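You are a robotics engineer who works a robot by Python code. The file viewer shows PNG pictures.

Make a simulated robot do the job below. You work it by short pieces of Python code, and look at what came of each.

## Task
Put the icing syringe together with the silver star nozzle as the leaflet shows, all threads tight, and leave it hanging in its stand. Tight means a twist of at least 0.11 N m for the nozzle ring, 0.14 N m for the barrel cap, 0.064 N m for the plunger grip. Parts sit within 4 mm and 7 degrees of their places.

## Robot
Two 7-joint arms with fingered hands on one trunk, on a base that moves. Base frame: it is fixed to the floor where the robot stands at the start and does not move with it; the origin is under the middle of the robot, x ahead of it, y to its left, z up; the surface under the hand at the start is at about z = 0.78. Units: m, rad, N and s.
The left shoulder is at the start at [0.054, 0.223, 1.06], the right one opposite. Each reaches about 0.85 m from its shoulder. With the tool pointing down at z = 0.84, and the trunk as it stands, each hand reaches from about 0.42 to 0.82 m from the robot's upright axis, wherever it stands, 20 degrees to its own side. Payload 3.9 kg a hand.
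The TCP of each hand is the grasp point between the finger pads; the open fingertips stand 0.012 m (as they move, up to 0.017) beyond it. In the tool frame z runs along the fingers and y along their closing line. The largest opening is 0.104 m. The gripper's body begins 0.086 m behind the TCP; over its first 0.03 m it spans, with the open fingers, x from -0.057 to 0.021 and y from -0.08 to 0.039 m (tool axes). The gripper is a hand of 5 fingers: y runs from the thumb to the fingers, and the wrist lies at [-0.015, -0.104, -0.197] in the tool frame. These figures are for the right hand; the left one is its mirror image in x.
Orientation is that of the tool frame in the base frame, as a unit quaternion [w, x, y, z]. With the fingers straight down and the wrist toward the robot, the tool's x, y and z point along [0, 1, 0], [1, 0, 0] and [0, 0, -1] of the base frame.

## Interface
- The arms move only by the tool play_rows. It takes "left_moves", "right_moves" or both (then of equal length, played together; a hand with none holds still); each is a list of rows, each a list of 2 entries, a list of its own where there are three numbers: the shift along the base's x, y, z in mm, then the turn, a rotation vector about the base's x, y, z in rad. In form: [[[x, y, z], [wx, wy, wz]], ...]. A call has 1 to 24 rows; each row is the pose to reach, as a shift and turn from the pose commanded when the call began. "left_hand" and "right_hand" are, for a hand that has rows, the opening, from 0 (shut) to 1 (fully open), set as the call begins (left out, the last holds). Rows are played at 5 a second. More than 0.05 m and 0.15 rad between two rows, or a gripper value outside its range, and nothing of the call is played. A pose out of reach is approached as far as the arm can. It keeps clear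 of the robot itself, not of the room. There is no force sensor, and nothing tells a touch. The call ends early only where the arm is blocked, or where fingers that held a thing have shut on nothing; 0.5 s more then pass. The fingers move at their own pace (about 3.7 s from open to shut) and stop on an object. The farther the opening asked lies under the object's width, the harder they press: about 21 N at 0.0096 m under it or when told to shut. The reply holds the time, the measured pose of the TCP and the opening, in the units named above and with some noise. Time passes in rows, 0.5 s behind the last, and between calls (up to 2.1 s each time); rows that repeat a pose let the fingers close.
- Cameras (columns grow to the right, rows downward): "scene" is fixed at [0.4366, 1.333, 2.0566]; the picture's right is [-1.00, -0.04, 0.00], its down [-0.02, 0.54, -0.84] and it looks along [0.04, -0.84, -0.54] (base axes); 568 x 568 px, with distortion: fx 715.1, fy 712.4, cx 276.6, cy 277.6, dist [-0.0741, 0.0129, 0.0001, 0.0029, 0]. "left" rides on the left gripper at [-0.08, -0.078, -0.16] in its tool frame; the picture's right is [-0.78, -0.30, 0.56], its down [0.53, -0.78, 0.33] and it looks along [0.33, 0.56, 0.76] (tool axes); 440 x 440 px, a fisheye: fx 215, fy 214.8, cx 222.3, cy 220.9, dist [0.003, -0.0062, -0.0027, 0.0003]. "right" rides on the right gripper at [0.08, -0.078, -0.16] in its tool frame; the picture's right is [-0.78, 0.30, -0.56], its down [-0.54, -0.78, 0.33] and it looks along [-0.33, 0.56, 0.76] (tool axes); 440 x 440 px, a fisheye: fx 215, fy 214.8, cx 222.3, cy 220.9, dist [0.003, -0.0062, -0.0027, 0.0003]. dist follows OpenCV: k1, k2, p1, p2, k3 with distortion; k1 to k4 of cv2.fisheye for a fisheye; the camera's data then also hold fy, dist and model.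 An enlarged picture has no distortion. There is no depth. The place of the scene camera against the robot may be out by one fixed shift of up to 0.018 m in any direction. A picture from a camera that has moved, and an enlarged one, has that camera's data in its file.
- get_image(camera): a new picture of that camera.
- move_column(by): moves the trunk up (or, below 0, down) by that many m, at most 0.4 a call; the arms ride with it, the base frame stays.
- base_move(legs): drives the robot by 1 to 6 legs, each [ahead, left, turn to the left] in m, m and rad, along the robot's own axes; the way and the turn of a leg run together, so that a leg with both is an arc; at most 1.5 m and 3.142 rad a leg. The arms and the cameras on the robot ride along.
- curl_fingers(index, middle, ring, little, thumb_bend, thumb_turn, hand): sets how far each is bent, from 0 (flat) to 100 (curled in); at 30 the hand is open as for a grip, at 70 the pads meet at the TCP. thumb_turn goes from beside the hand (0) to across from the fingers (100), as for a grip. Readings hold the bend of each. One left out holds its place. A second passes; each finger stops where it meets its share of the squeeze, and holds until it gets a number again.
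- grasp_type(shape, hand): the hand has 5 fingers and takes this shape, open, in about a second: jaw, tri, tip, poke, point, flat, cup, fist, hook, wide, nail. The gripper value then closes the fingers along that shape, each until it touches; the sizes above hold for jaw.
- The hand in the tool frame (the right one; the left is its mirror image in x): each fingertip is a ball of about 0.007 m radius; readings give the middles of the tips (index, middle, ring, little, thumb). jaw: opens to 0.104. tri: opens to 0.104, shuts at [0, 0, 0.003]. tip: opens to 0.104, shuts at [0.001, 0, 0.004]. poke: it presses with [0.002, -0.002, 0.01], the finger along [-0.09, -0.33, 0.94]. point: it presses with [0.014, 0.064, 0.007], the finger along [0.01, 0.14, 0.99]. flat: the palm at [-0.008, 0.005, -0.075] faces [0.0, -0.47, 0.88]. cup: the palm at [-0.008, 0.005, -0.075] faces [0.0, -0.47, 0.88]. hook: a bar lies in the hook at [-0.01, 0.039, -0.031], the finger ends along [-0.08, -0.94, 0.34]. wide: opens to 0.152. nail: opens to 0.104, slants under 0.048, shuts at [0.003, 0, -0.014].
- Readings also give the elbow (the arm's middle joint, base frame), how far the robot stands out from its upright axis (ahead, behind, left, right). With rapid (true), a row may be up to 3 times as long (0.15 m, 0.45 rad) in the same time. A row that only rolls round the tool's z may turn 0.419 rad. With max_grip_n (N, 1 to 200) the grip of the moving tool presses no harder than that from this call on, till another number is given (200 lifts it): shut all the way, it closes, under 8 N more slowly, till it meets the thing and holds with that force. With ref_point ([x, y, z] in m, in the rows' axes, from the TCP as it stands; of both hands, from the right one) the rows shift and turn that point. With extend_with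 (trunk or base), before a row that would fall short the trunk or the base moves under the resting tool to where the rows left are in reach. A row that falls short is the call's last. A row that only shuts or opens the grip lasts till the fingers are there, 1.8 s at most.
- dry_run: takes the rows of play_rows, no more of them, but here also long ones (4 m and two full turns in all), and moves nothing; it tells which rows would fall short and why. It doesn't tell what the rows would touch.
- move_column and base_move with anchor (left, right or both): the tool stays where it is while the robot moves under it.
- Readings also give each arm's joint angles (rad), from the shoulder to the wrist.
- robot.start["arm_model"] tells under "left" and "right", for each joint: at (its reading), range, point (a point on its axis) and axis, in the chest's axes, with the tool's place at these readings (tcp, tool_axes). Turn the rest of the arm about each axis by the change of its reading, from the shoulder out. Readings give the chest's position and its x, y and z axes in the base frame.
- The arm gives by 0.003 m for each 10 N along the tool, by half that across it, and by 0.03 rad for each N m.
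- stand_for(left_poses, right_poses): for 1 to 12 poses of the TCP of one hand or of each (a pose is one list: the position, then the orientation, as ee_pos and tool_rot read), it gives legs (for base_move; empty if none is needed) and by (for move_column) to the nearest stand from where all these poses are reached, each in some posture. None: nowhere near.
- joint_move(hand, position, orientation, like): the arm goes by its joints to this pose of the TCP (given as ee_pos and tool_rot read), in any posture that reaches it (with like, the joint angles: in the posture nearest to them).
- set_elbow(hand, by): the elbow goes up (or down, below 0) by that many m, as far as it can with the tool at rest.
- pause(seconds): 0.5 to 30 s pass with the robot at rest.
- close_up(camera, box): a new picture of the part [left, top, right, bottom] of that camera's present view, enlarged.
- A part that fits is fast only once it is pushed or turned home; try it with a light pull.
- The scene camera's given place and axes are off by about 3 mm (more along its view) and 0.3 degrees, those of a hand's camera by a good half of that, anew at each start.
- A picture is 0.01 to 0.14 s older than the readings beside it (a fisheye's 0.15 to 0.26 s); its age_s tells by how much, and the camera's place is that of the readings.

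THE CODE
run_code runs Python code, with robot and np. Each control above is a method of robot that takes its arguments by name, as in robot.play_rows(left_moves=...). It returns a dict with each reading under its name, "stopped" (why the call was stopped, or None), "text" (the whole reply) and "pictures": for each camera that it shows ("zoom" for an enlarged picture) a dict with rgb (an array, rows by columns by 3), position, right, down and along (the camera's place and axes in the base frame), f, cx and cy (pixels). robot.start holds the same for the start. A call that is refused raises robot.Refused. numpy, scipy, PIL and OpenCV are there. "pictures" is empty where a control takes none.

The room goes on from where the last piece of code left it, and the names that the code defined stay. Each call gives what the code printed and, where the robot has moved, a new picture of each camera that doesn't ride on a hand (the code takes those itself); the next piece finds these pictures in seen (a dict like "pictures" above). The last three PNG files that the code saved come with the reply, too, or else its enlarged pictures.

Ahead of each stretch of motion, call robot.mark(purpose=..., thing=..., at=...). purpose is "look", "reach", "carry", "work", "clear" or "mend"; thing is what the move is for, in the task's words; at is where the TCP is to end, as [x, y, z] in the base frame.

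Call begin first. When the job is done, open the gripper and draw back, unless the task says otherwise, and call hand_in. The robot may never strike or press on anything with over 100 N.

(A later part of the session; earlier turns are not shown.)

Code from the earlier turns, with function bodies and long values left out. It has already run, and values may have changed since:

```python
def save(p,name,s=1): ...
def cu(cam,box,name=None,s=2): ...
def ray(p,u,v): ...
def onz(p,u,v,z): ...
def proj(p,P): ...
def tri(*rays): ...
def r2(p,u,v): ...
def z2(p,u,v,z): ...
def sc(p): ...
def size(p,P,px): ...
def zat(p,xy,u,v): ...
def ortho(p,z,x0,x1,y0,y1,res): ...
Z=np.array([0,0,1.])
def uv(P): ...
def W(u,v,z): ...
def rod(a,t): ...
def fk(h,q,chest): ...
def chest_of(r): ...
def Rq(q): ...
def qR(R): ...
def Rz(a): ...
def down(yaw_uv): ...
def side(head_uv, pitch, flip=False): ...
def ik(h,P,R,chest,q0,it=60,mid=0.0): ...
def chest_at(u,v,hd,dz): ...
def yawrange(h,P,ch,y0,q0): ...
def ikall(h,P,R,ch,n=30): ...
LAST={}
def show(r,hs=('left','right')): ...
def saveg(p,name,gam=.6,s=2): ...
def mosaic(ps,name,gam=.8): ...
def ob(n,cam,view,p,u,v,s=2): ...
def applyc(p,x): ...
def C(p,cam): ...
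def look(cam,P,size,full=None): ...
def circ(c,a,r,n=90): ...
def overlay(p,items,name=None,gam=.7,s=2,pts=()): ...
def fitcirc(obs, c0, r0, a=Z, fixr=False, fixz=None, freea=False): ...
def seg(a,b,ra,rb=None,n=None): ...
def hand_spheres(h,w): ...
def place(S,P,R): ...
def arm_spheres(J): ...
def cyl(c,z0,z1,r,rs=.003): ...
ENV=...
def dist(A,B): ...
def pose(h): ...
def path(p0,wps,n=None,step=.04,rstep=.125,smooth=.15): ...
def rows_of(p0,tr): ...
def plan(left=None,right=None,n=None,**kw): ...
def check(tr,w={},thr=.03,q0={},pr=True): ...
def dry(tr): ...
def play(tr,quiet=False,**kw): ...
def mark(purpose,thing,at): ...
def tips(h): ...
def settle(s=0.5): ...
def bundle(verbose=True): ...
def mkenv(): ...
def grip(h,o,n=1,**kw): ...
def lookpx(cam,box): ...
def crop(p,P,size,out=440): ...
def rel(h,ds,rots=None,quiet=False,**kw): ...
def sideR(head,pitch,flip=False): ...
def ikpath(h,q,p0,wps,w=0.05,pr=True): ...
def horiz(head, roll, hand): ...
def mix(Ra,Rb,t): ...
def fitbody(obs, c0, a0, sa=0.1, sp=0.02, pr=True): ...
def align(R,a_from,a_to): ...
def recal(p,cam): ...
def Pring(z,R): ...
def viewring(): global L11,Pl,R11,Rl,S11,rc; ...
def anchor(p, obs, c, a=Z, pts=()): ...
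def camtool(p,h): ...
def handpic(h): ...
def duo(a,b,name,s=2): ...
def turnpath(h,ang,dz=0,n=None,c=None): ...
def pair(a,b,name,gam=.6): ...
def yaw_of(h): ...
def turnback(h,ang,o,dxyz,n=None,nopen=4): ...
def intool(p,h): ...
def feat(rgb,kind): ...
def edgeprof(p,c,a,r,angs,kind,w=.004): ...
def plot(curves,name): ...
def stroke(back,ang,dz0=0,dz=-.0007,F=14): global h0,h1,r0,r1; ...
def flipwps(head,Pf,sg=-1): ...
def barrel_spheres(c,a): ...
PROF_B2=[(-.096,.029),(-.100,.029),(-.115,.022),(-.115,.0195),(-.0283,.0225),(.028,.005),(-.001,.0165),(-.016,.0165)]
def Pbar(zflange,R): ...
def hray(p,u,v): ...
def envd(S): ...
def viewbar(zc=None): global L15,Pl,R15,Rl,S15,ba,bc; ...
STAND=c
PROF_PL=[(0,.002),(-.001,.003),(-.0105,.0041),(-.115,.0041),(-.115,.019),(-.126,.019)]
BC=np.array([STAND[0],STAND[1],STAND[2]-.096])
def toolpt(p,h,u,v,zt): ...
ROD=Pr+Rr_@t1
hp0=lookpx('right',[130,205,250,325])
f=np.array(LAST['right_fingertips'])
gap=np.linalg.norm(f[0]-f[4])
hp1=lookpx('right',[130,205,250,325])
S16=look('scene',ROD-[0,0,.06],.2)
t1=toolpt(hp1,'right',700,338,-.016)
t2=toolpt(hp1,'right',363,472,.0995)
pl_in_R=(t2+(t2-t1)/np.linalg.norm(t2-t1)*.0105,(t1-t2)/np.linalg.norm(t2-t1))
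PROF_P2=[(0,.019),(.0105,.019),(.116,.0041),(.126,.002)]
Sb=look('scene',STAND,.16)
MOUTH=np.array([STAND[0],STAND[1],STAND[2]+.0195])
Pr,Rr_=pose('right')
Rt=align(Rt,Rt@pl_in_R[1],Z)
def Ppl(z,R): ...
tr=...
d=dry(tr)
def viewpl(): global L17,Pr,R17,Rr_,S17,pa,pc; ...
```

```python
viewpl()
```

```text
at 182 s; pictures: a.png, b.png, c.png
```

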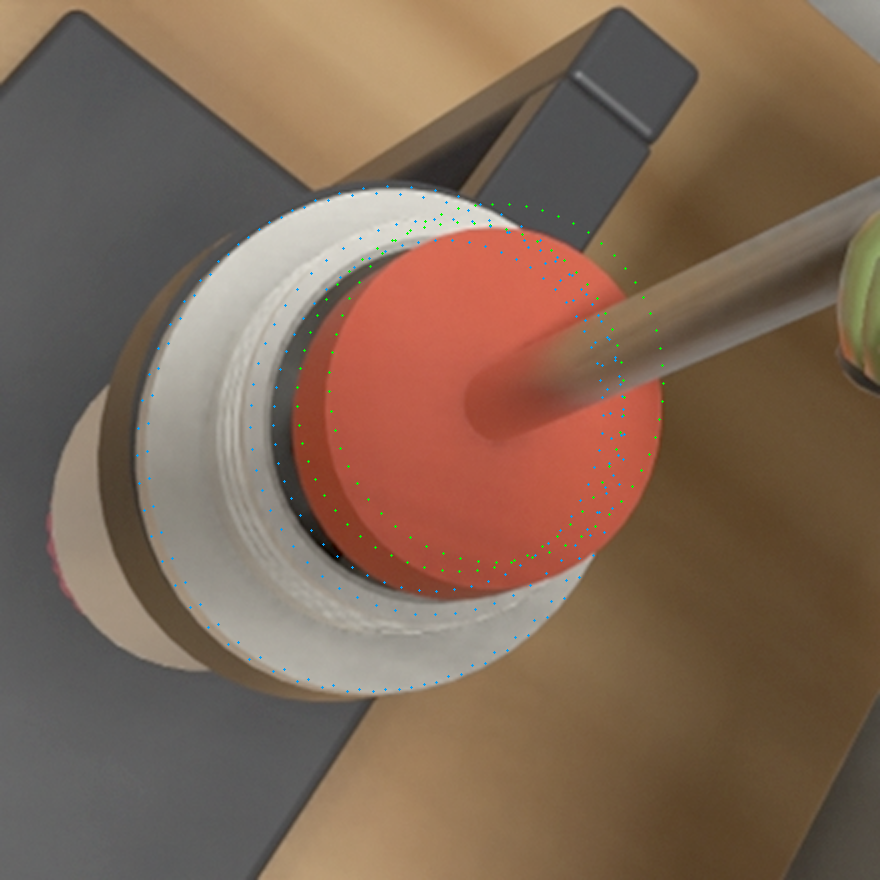

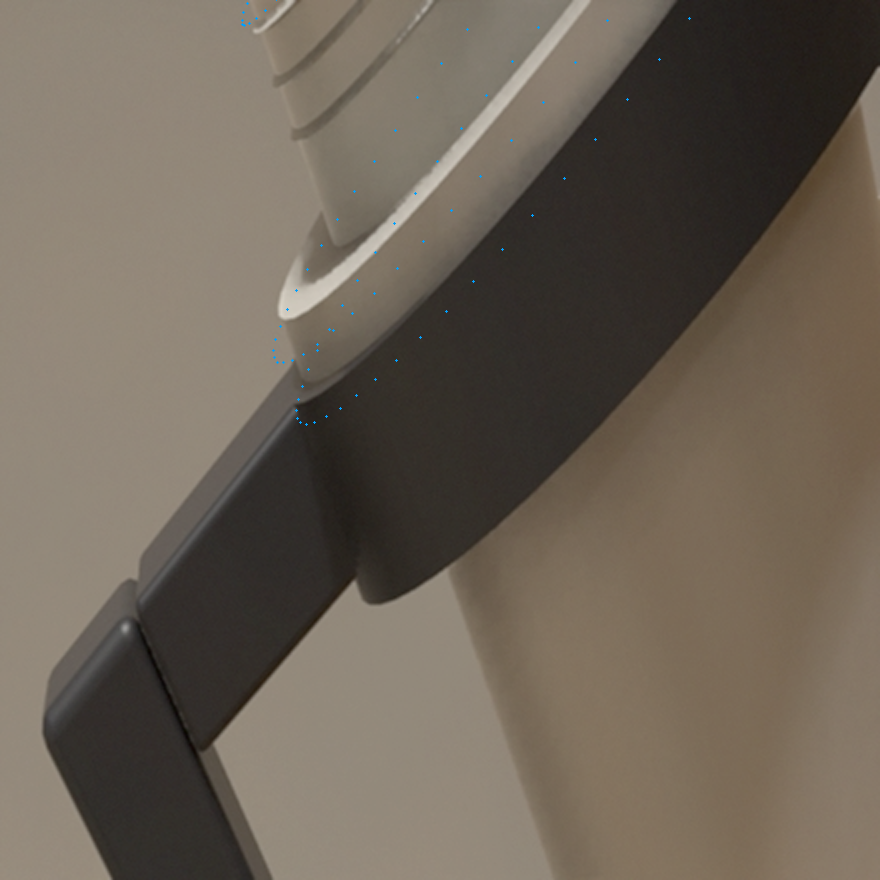

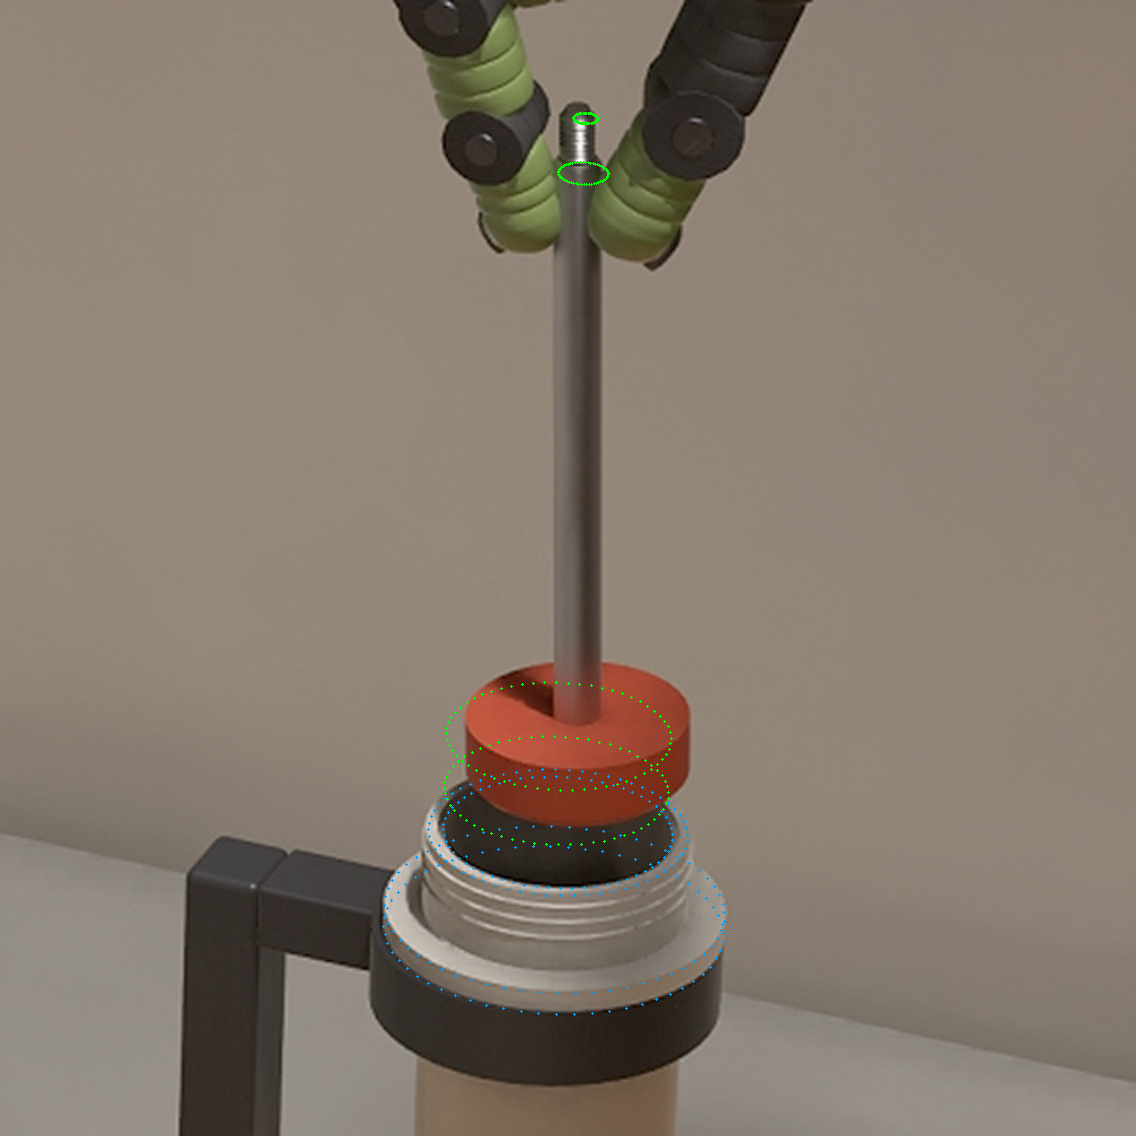

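```python
Ra=anchor(R17,[(-0.1,0.029,[(146,450),(390,188),(370,691),(540,620)]),(-0.115,0.0195,[(271,430),(400,250),(335,563)])],BC,-Z)
Sa=anchor(S17,[(-0.115,0.022,[(423,828),(690,828)]),(-0.115,0.0195,[(440,828),(560,885),(674,830)]),(-0.1,0.029,[(383,905),(727,910),(555,993)])],BC,-Z)
obs=[(Ra,0.0105,0.019,[(325,410),(495,227),(662,410),(490,591)]),(Ra,0,0.019,[(292,425),(440,600)]),
     (Sa,0.0105,0.019,[(466,717),(690,717),(578,769),(540,663)]),(Sa,0,0.019,[(578,825)]),(Sa,0.116,0.0041,[(553,163),(603,163)]),
     (Sa,0.06,0.0041,[(554,460),(602,460)]),(Ra,0.0105,0.0041,[(464,405)])]
c_,a_=fitbody(obs,pc,pa)
Pr,Rr_=pose('right'); print(uv(Pr), uv(c_+a_*0.107), tips('right'))
overlay(Ra,[(c_,a_,PROF_P2+[(.07,.0041),(.05,.0041),(.03,.0041)]),(BC,-Z,PROF_B2[:4])],'a.png'); overlay(Sa,[(c_,a_,PROF_P2),(BC,-Z,PROF_B2[:4])],'b.png')
```

```text
shift [-3.   2.7] max 2.7
shift [-0.2 -1.9] max 5.1
c [ 0.5712 -0.4294  0.9906] a [0.029 0.036 0.999] rms px 1.4 mean -0.5
[ 0.5769 -0.4284  1.0966] [ 0.5743 -0.4255  1.0974] [[ 0.3815 -0.6131  1.0925]
 [ 0.3692 -0.622   1.1544]
 [ 0.3641 -0.6102  1.093 ]]
at 182 s; pictures: a.png, b.png
```

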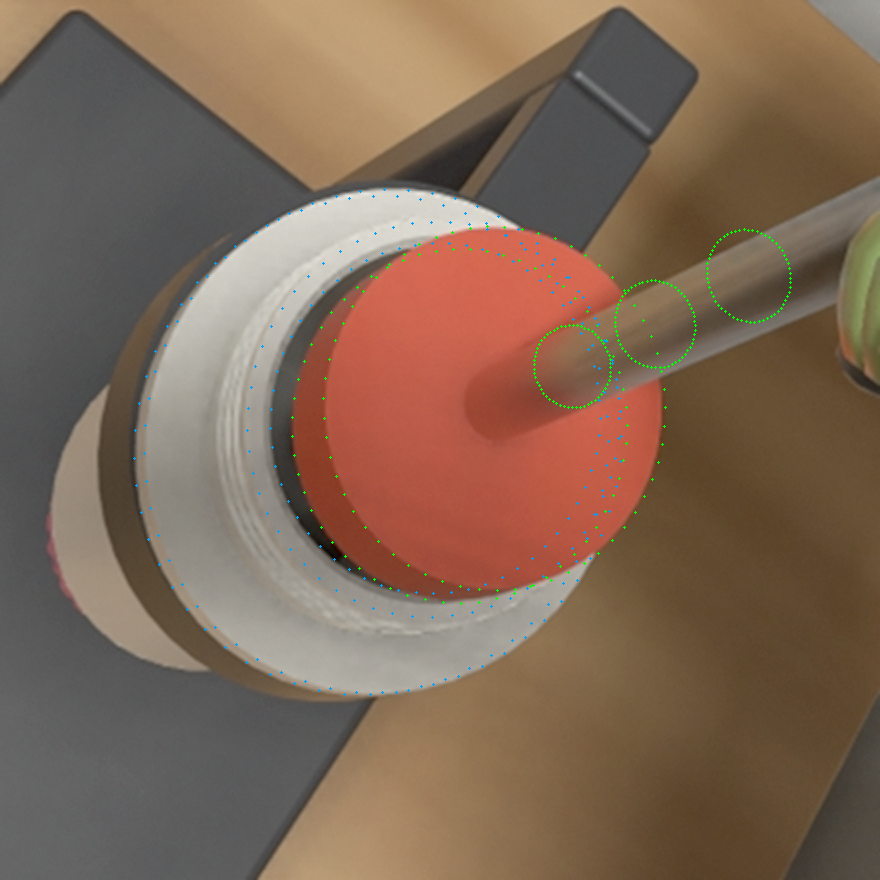

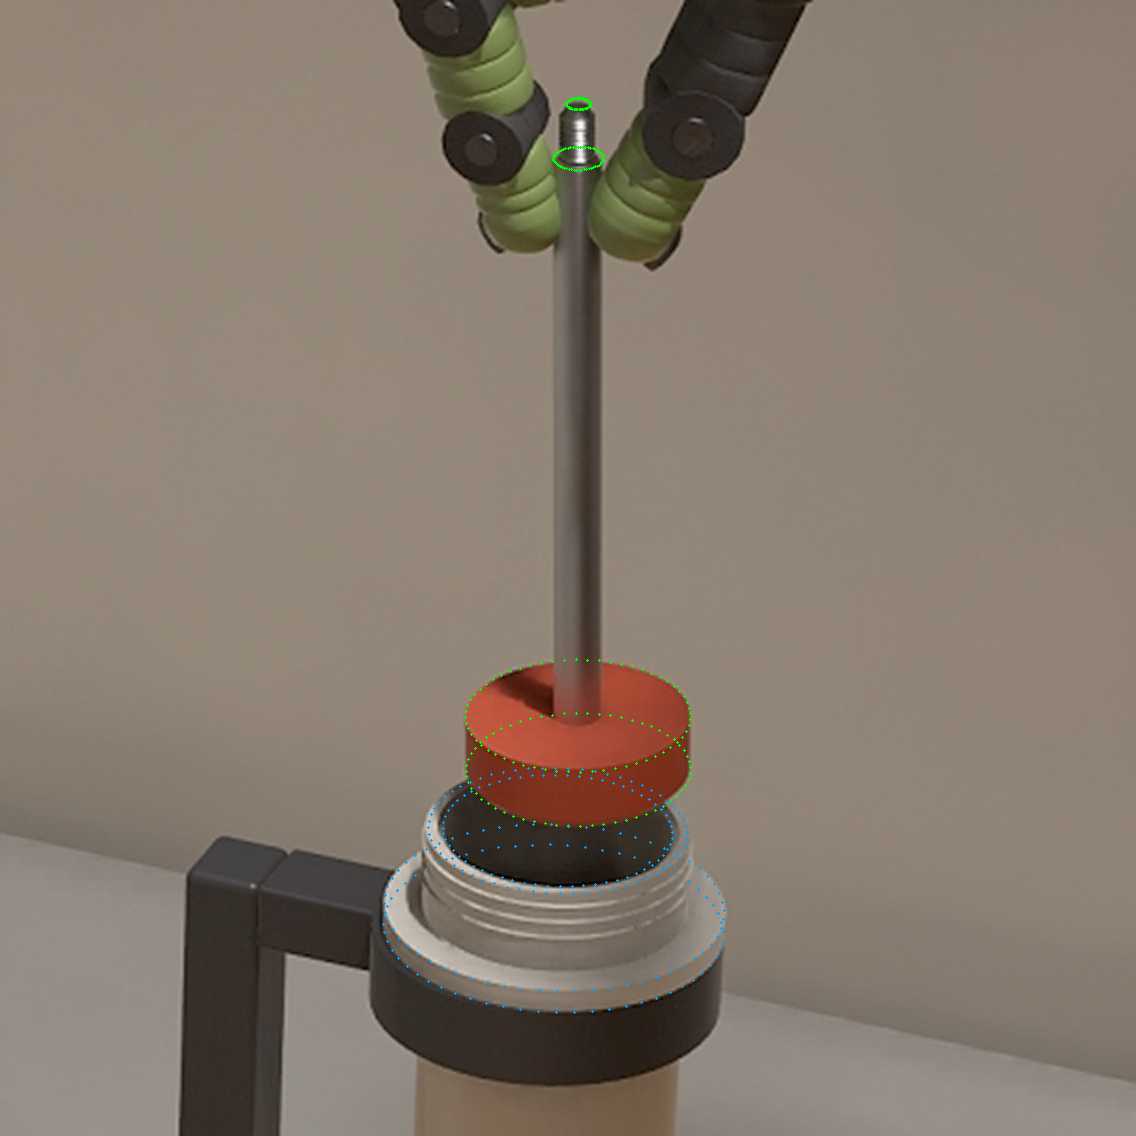

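```python
mark('carry','plunger',W(0.5769,-0.4324,1.0))
rel('right',[(0.1,-2,-4),(0.2,-3.8,-10)],rots=[(0.017,-0.0145,0),(0.034,-0.029,0)]); settle()
def viewpl2(c,a):
    global R17,S17
    it=[(c,a,PROF_P2),(BC,-Z,PROF_B2[:4])]
    R17=look('right',MOUTH+[0,0,.008],.09); overlay(R17,it,'a.png'); S17=look('scene',MOUTH+[0,0,.05],.19); overlay(S17,it,'b.png')
viewpl2(MOUTH+[0,0,.002],Z)
```

```text
t 183.3 stopped None
right uv [ 0.5776 -0.4321  1.0856] z [ 0.054  0.041 -0.998] y [0.983 0.175 0.061] w 0.0003 q [2.41, 0.442, -2.04, 1.281, 2.213, -0.922, 0.009] elb [ 0.166 -0.511  1.249] bend [67.0, 100.0, 100.0, 100.0, 68.0, 100.0]
at 184 s; pictures: scene, a.png, b.png
```

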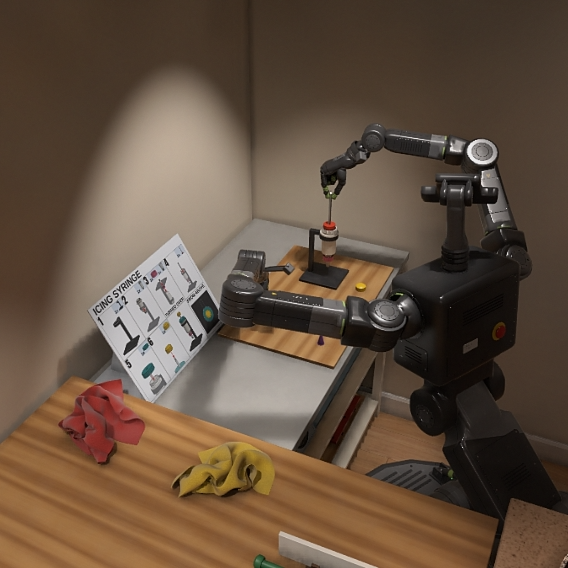

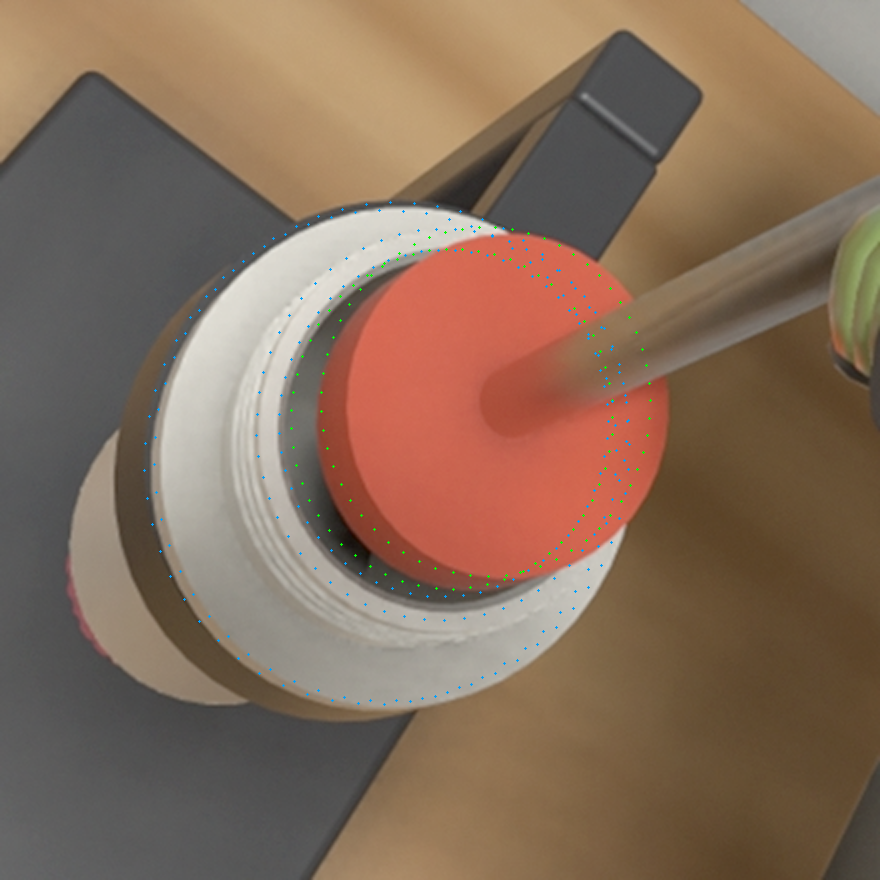

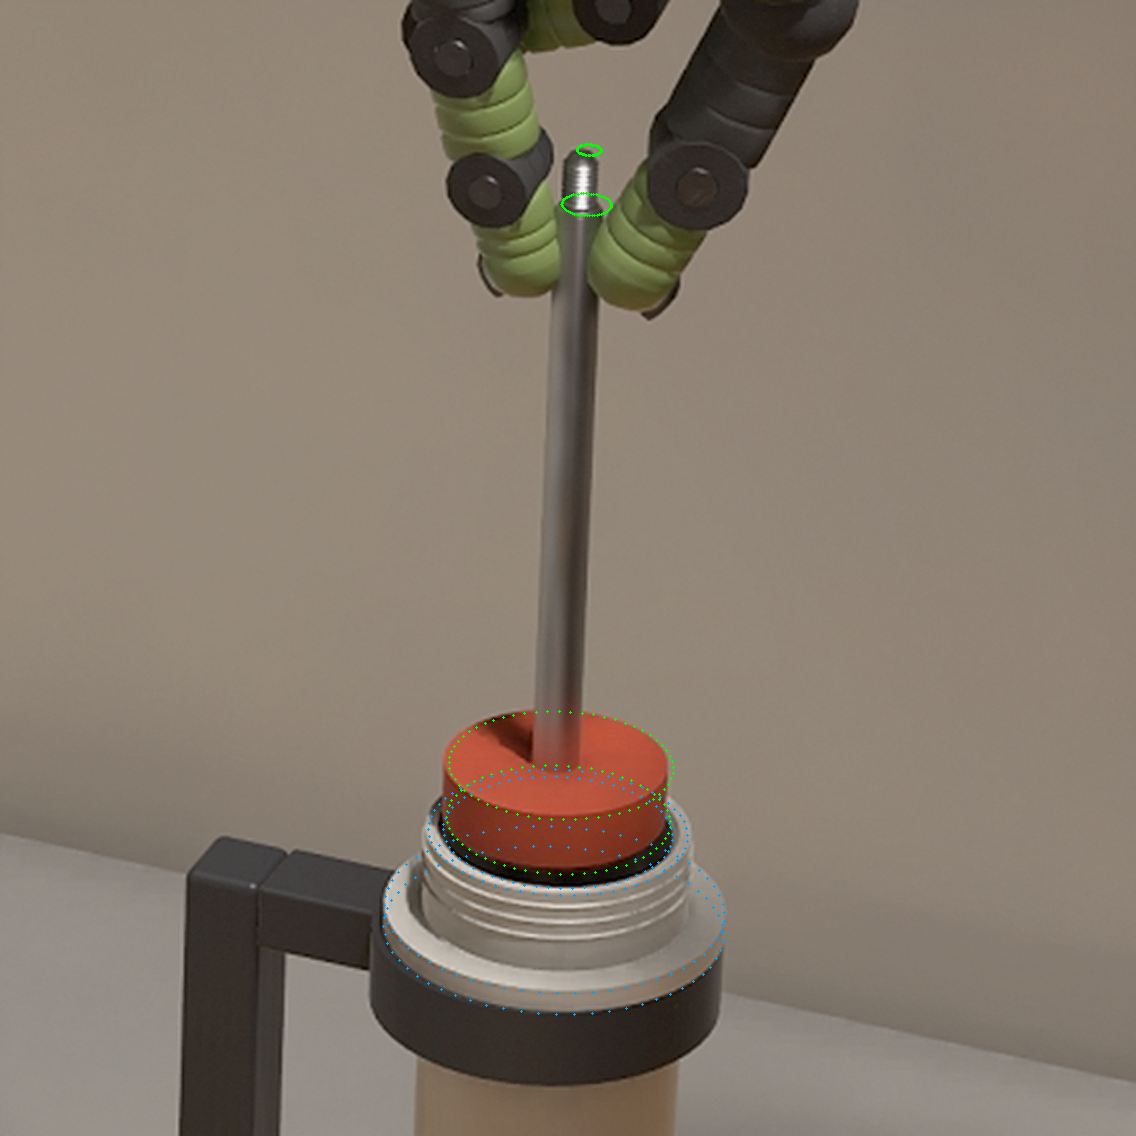

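```python
Ra=anchor(R17,[(-0.1,0.029,[(161,470),(400,207),(385,706),(560,630)]),(-0.115,0.0195,[(279,440),(400,267),(445,605),(340,565)])],BC,-Z)
Sa=anchor(S17,[(-0.115,0.022,[(423,828),(690,828)]),(-0.115,0.0195,[(440,828),(560,885),(674,830)]),(-0.1,0.029,[(383,905),(727,910),(555,993)])],BC,-Z)
obs=[(Ra,0.0105,0.0188,[(347,410),(510,234),(668,405),(505,580)]),(Ra,0,0.0188,[(317,425),(465,591)]),
     (Sa,0.0105,0.0188,[(444,762),(668,765),(556,816),(515,712)]),(Sa,0,0.0188,[(556,868)]),(Sa,0.116,0.0041,[(556,208),(606,208)]),
     (Sa,0.06,0.0041,[(543,500),(591,500)]),(Ra,0.0105,0.0041,[(480,402)])]
c_,a_=fitbody(obs,MOUTH+[0,0,.002],Z)
overlay(Ra,[(c_,a_,PROF_P2+[(.07,.0041),(.05,.0041),(.03,.0041)]),(BC,-Z,PROF_B2[:4])],'a.png')
```

```text
shift [2.8 7.1] max 4.4
shift [-0.2 -1.9] max 5.1
c [ 0.5762 -0.4316  0.9794] a [-0.004  0.008  1.   ] rms px 1.4 mean 0.2
at 184 s; pictures: a.png
```

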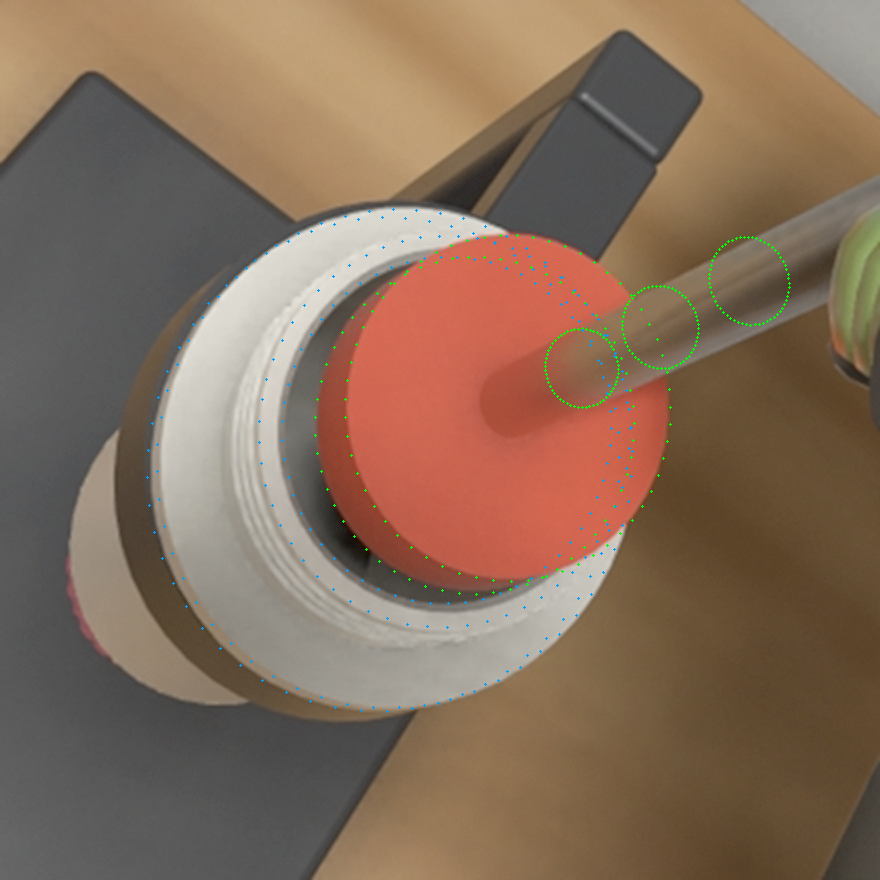

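```python
rel('right',[(-1.4,1.9,0),(-1.4,1.9,-1),(-1.4,1.8,-4),(-1.4,1.7,-7)]); settle()
viewpl2(MOUTH+[0,0,-.006],Z)
```

```text
t 185.1 stopped None
right uv [ 0.577  -0.4311  1.0787] z [ 0.057  0.041 -0.998] y [0.983 0.175 0.064] w 0.0003 q [2.407, 0.449, -2.044, 1.306, 2.199, -0.902, 0.024] elb [ 0.161 -0.511  1.248] bend [67.0, 100.0, 100.0, 100.0, 68.0, 100.0]
at 186 s; pictures: scene, a.png, b.png
```

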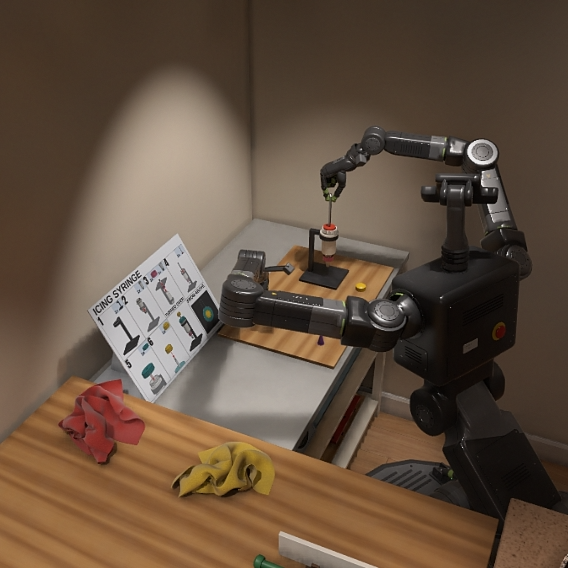

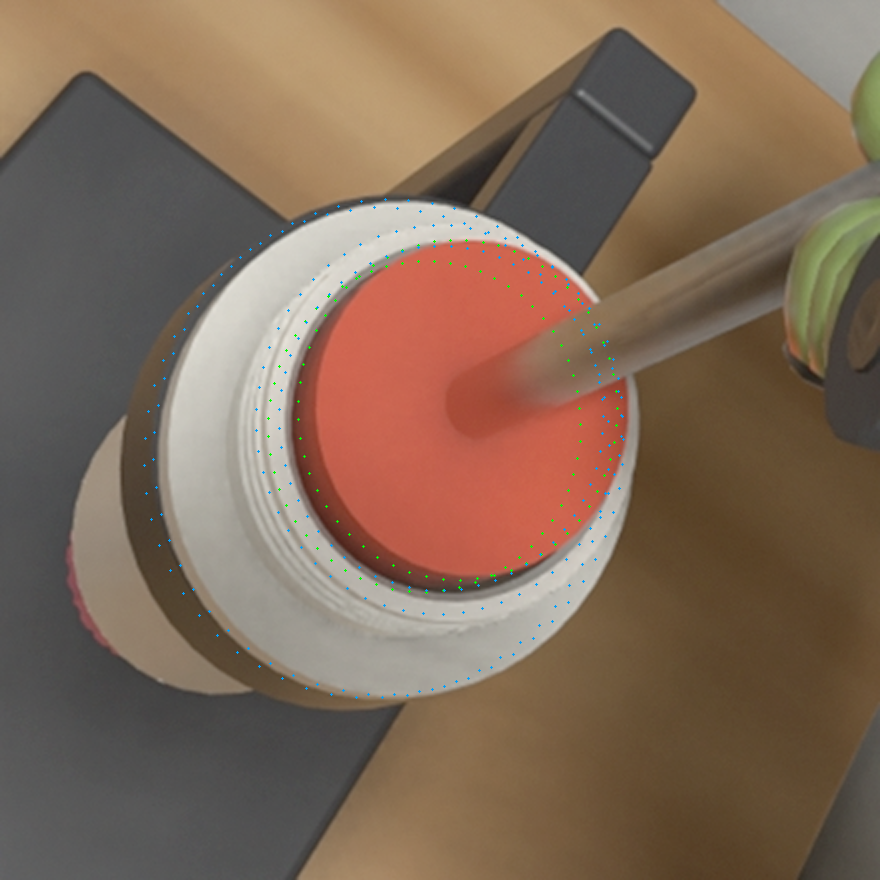

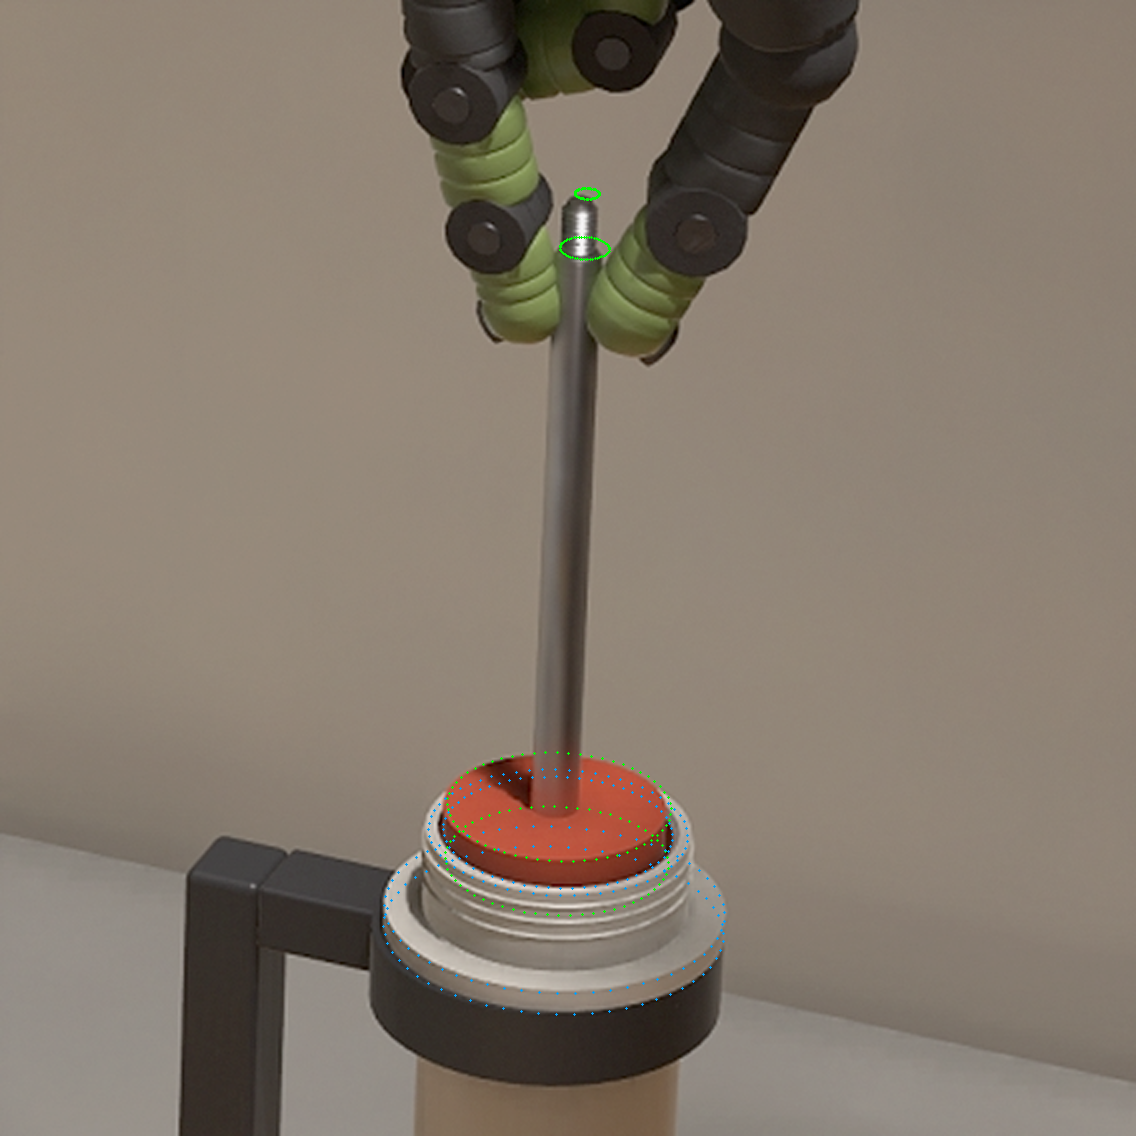

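```python
rel('right',[(0,0,-d) for d in (4,12,22,34,46,57,66,72,76,78)]); settle()
it=[(MOUTH+[0,0,-.084],Z,PROF_P2),(BC,-Z,PROF_B2[:4])]
R17=look('right',MOUTH+[0,0,.008],.1); overlay(R17,it,'a.png'); S17=look('scene',MOUTH+[0,0,-.02],.19); overlay(S17,it,'b.png')
```

```text
t 188.0 stopped None
right uv [ 0.5765 -0.4319  1.003 ] z [ 0.057  0.041 -0.998] y [0.983 0.175 0.064] w 0.0002 q [2.353, 0.475, -2.142, 1.443, 2.129, -0.716, 0.08] elb [ 0.169 -0.527  1.225] bend [67.0, 100.0, 100.0, 100.0, 68.0, 100.0]
at 189 s; pictures: scene, a.png, b.png
```

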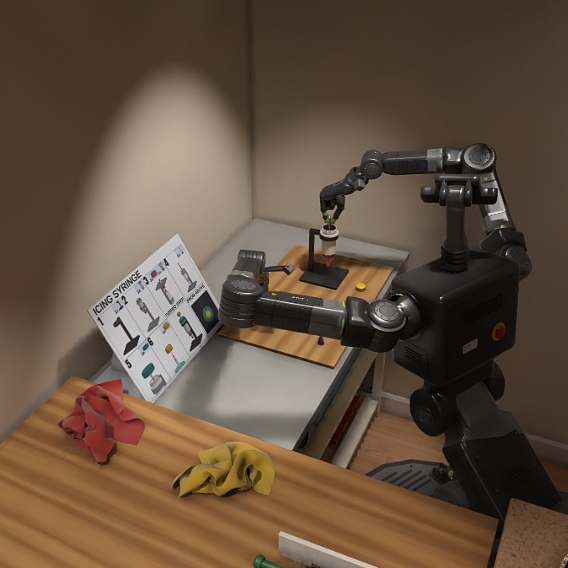

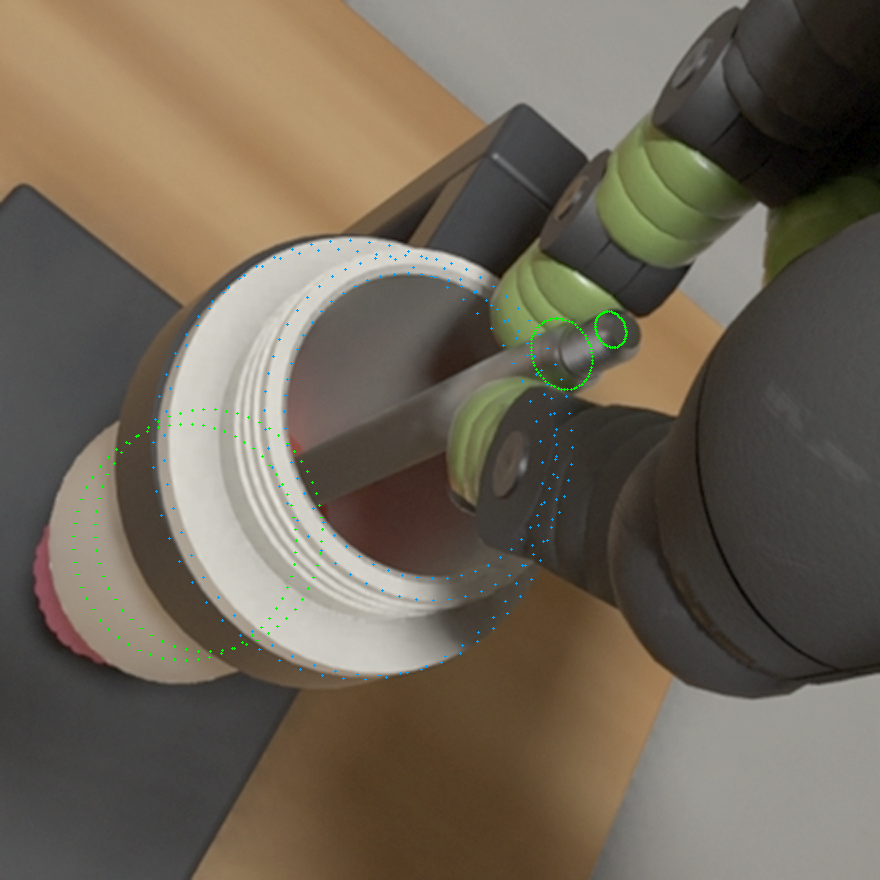

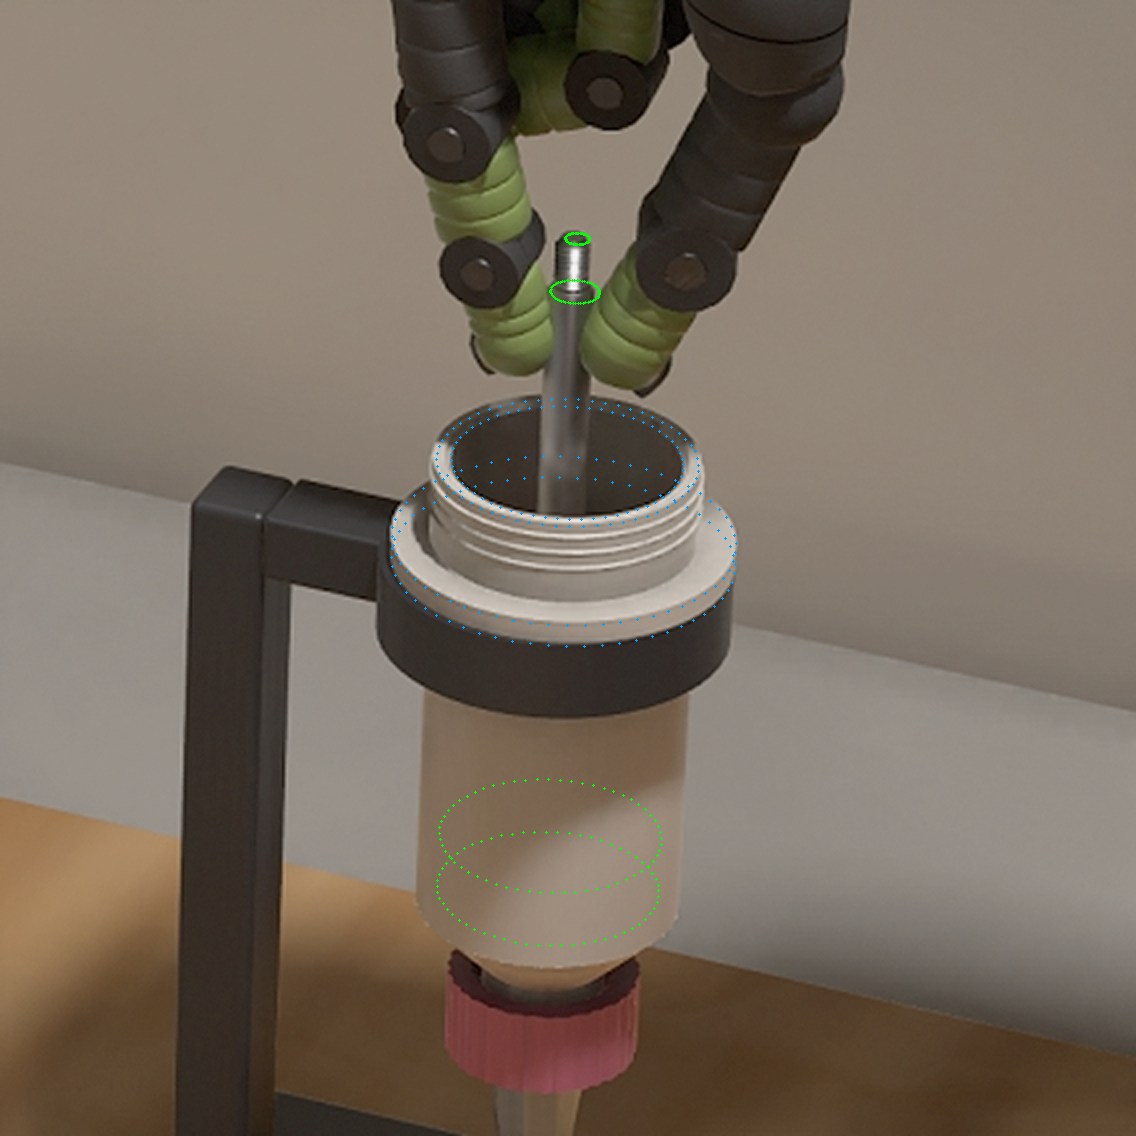

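```python
mark('work','plunger',W(0.5765,-0.4319,0.997))
S_before=S17
rel('right',[(0,0,-2),(0,0,-4),(0,0,-6)]); settle(); show(LAST,('right',))
R17=look('right',MOUTH+[0,0,.008],.1); overlay(R17,it,'a.png'); S17=look('scene',MOUTH+[0,0,-.02],.19); overlay(S17,it,'b.png')
```

```text
t 189.6 stopped None
right uv [ 0.5761 -0.4292  0.9984] z [ 0.058  0.039 -0.998] y [0.983 0.172 0.064] w 0.0002 q [2.349, 0.478, -2.145, 1.456, 2.117, -0.703, 0.093] elb [ 0.166 -0.526  1.227] bend [67.0, 100.0, 100.0, 100.0, 68.0, 100.0]
t 190.1 stopped None
right uv [ 0.5762 -0.4294  0.9984] z [ 0.058  0.039 -0.998] y [0.983 0.172 0.064] w 0.0002 q [2.349, 0.478, -2.145, 1.454, 2.117, -0.703, 0.093] elb [ 0.166 -0.526  1.227] bend [67.0, 100.0, 100.0, 100.0, 69.0, 100.0]
at 190 s; pictures: scene, a.png, b.png
```

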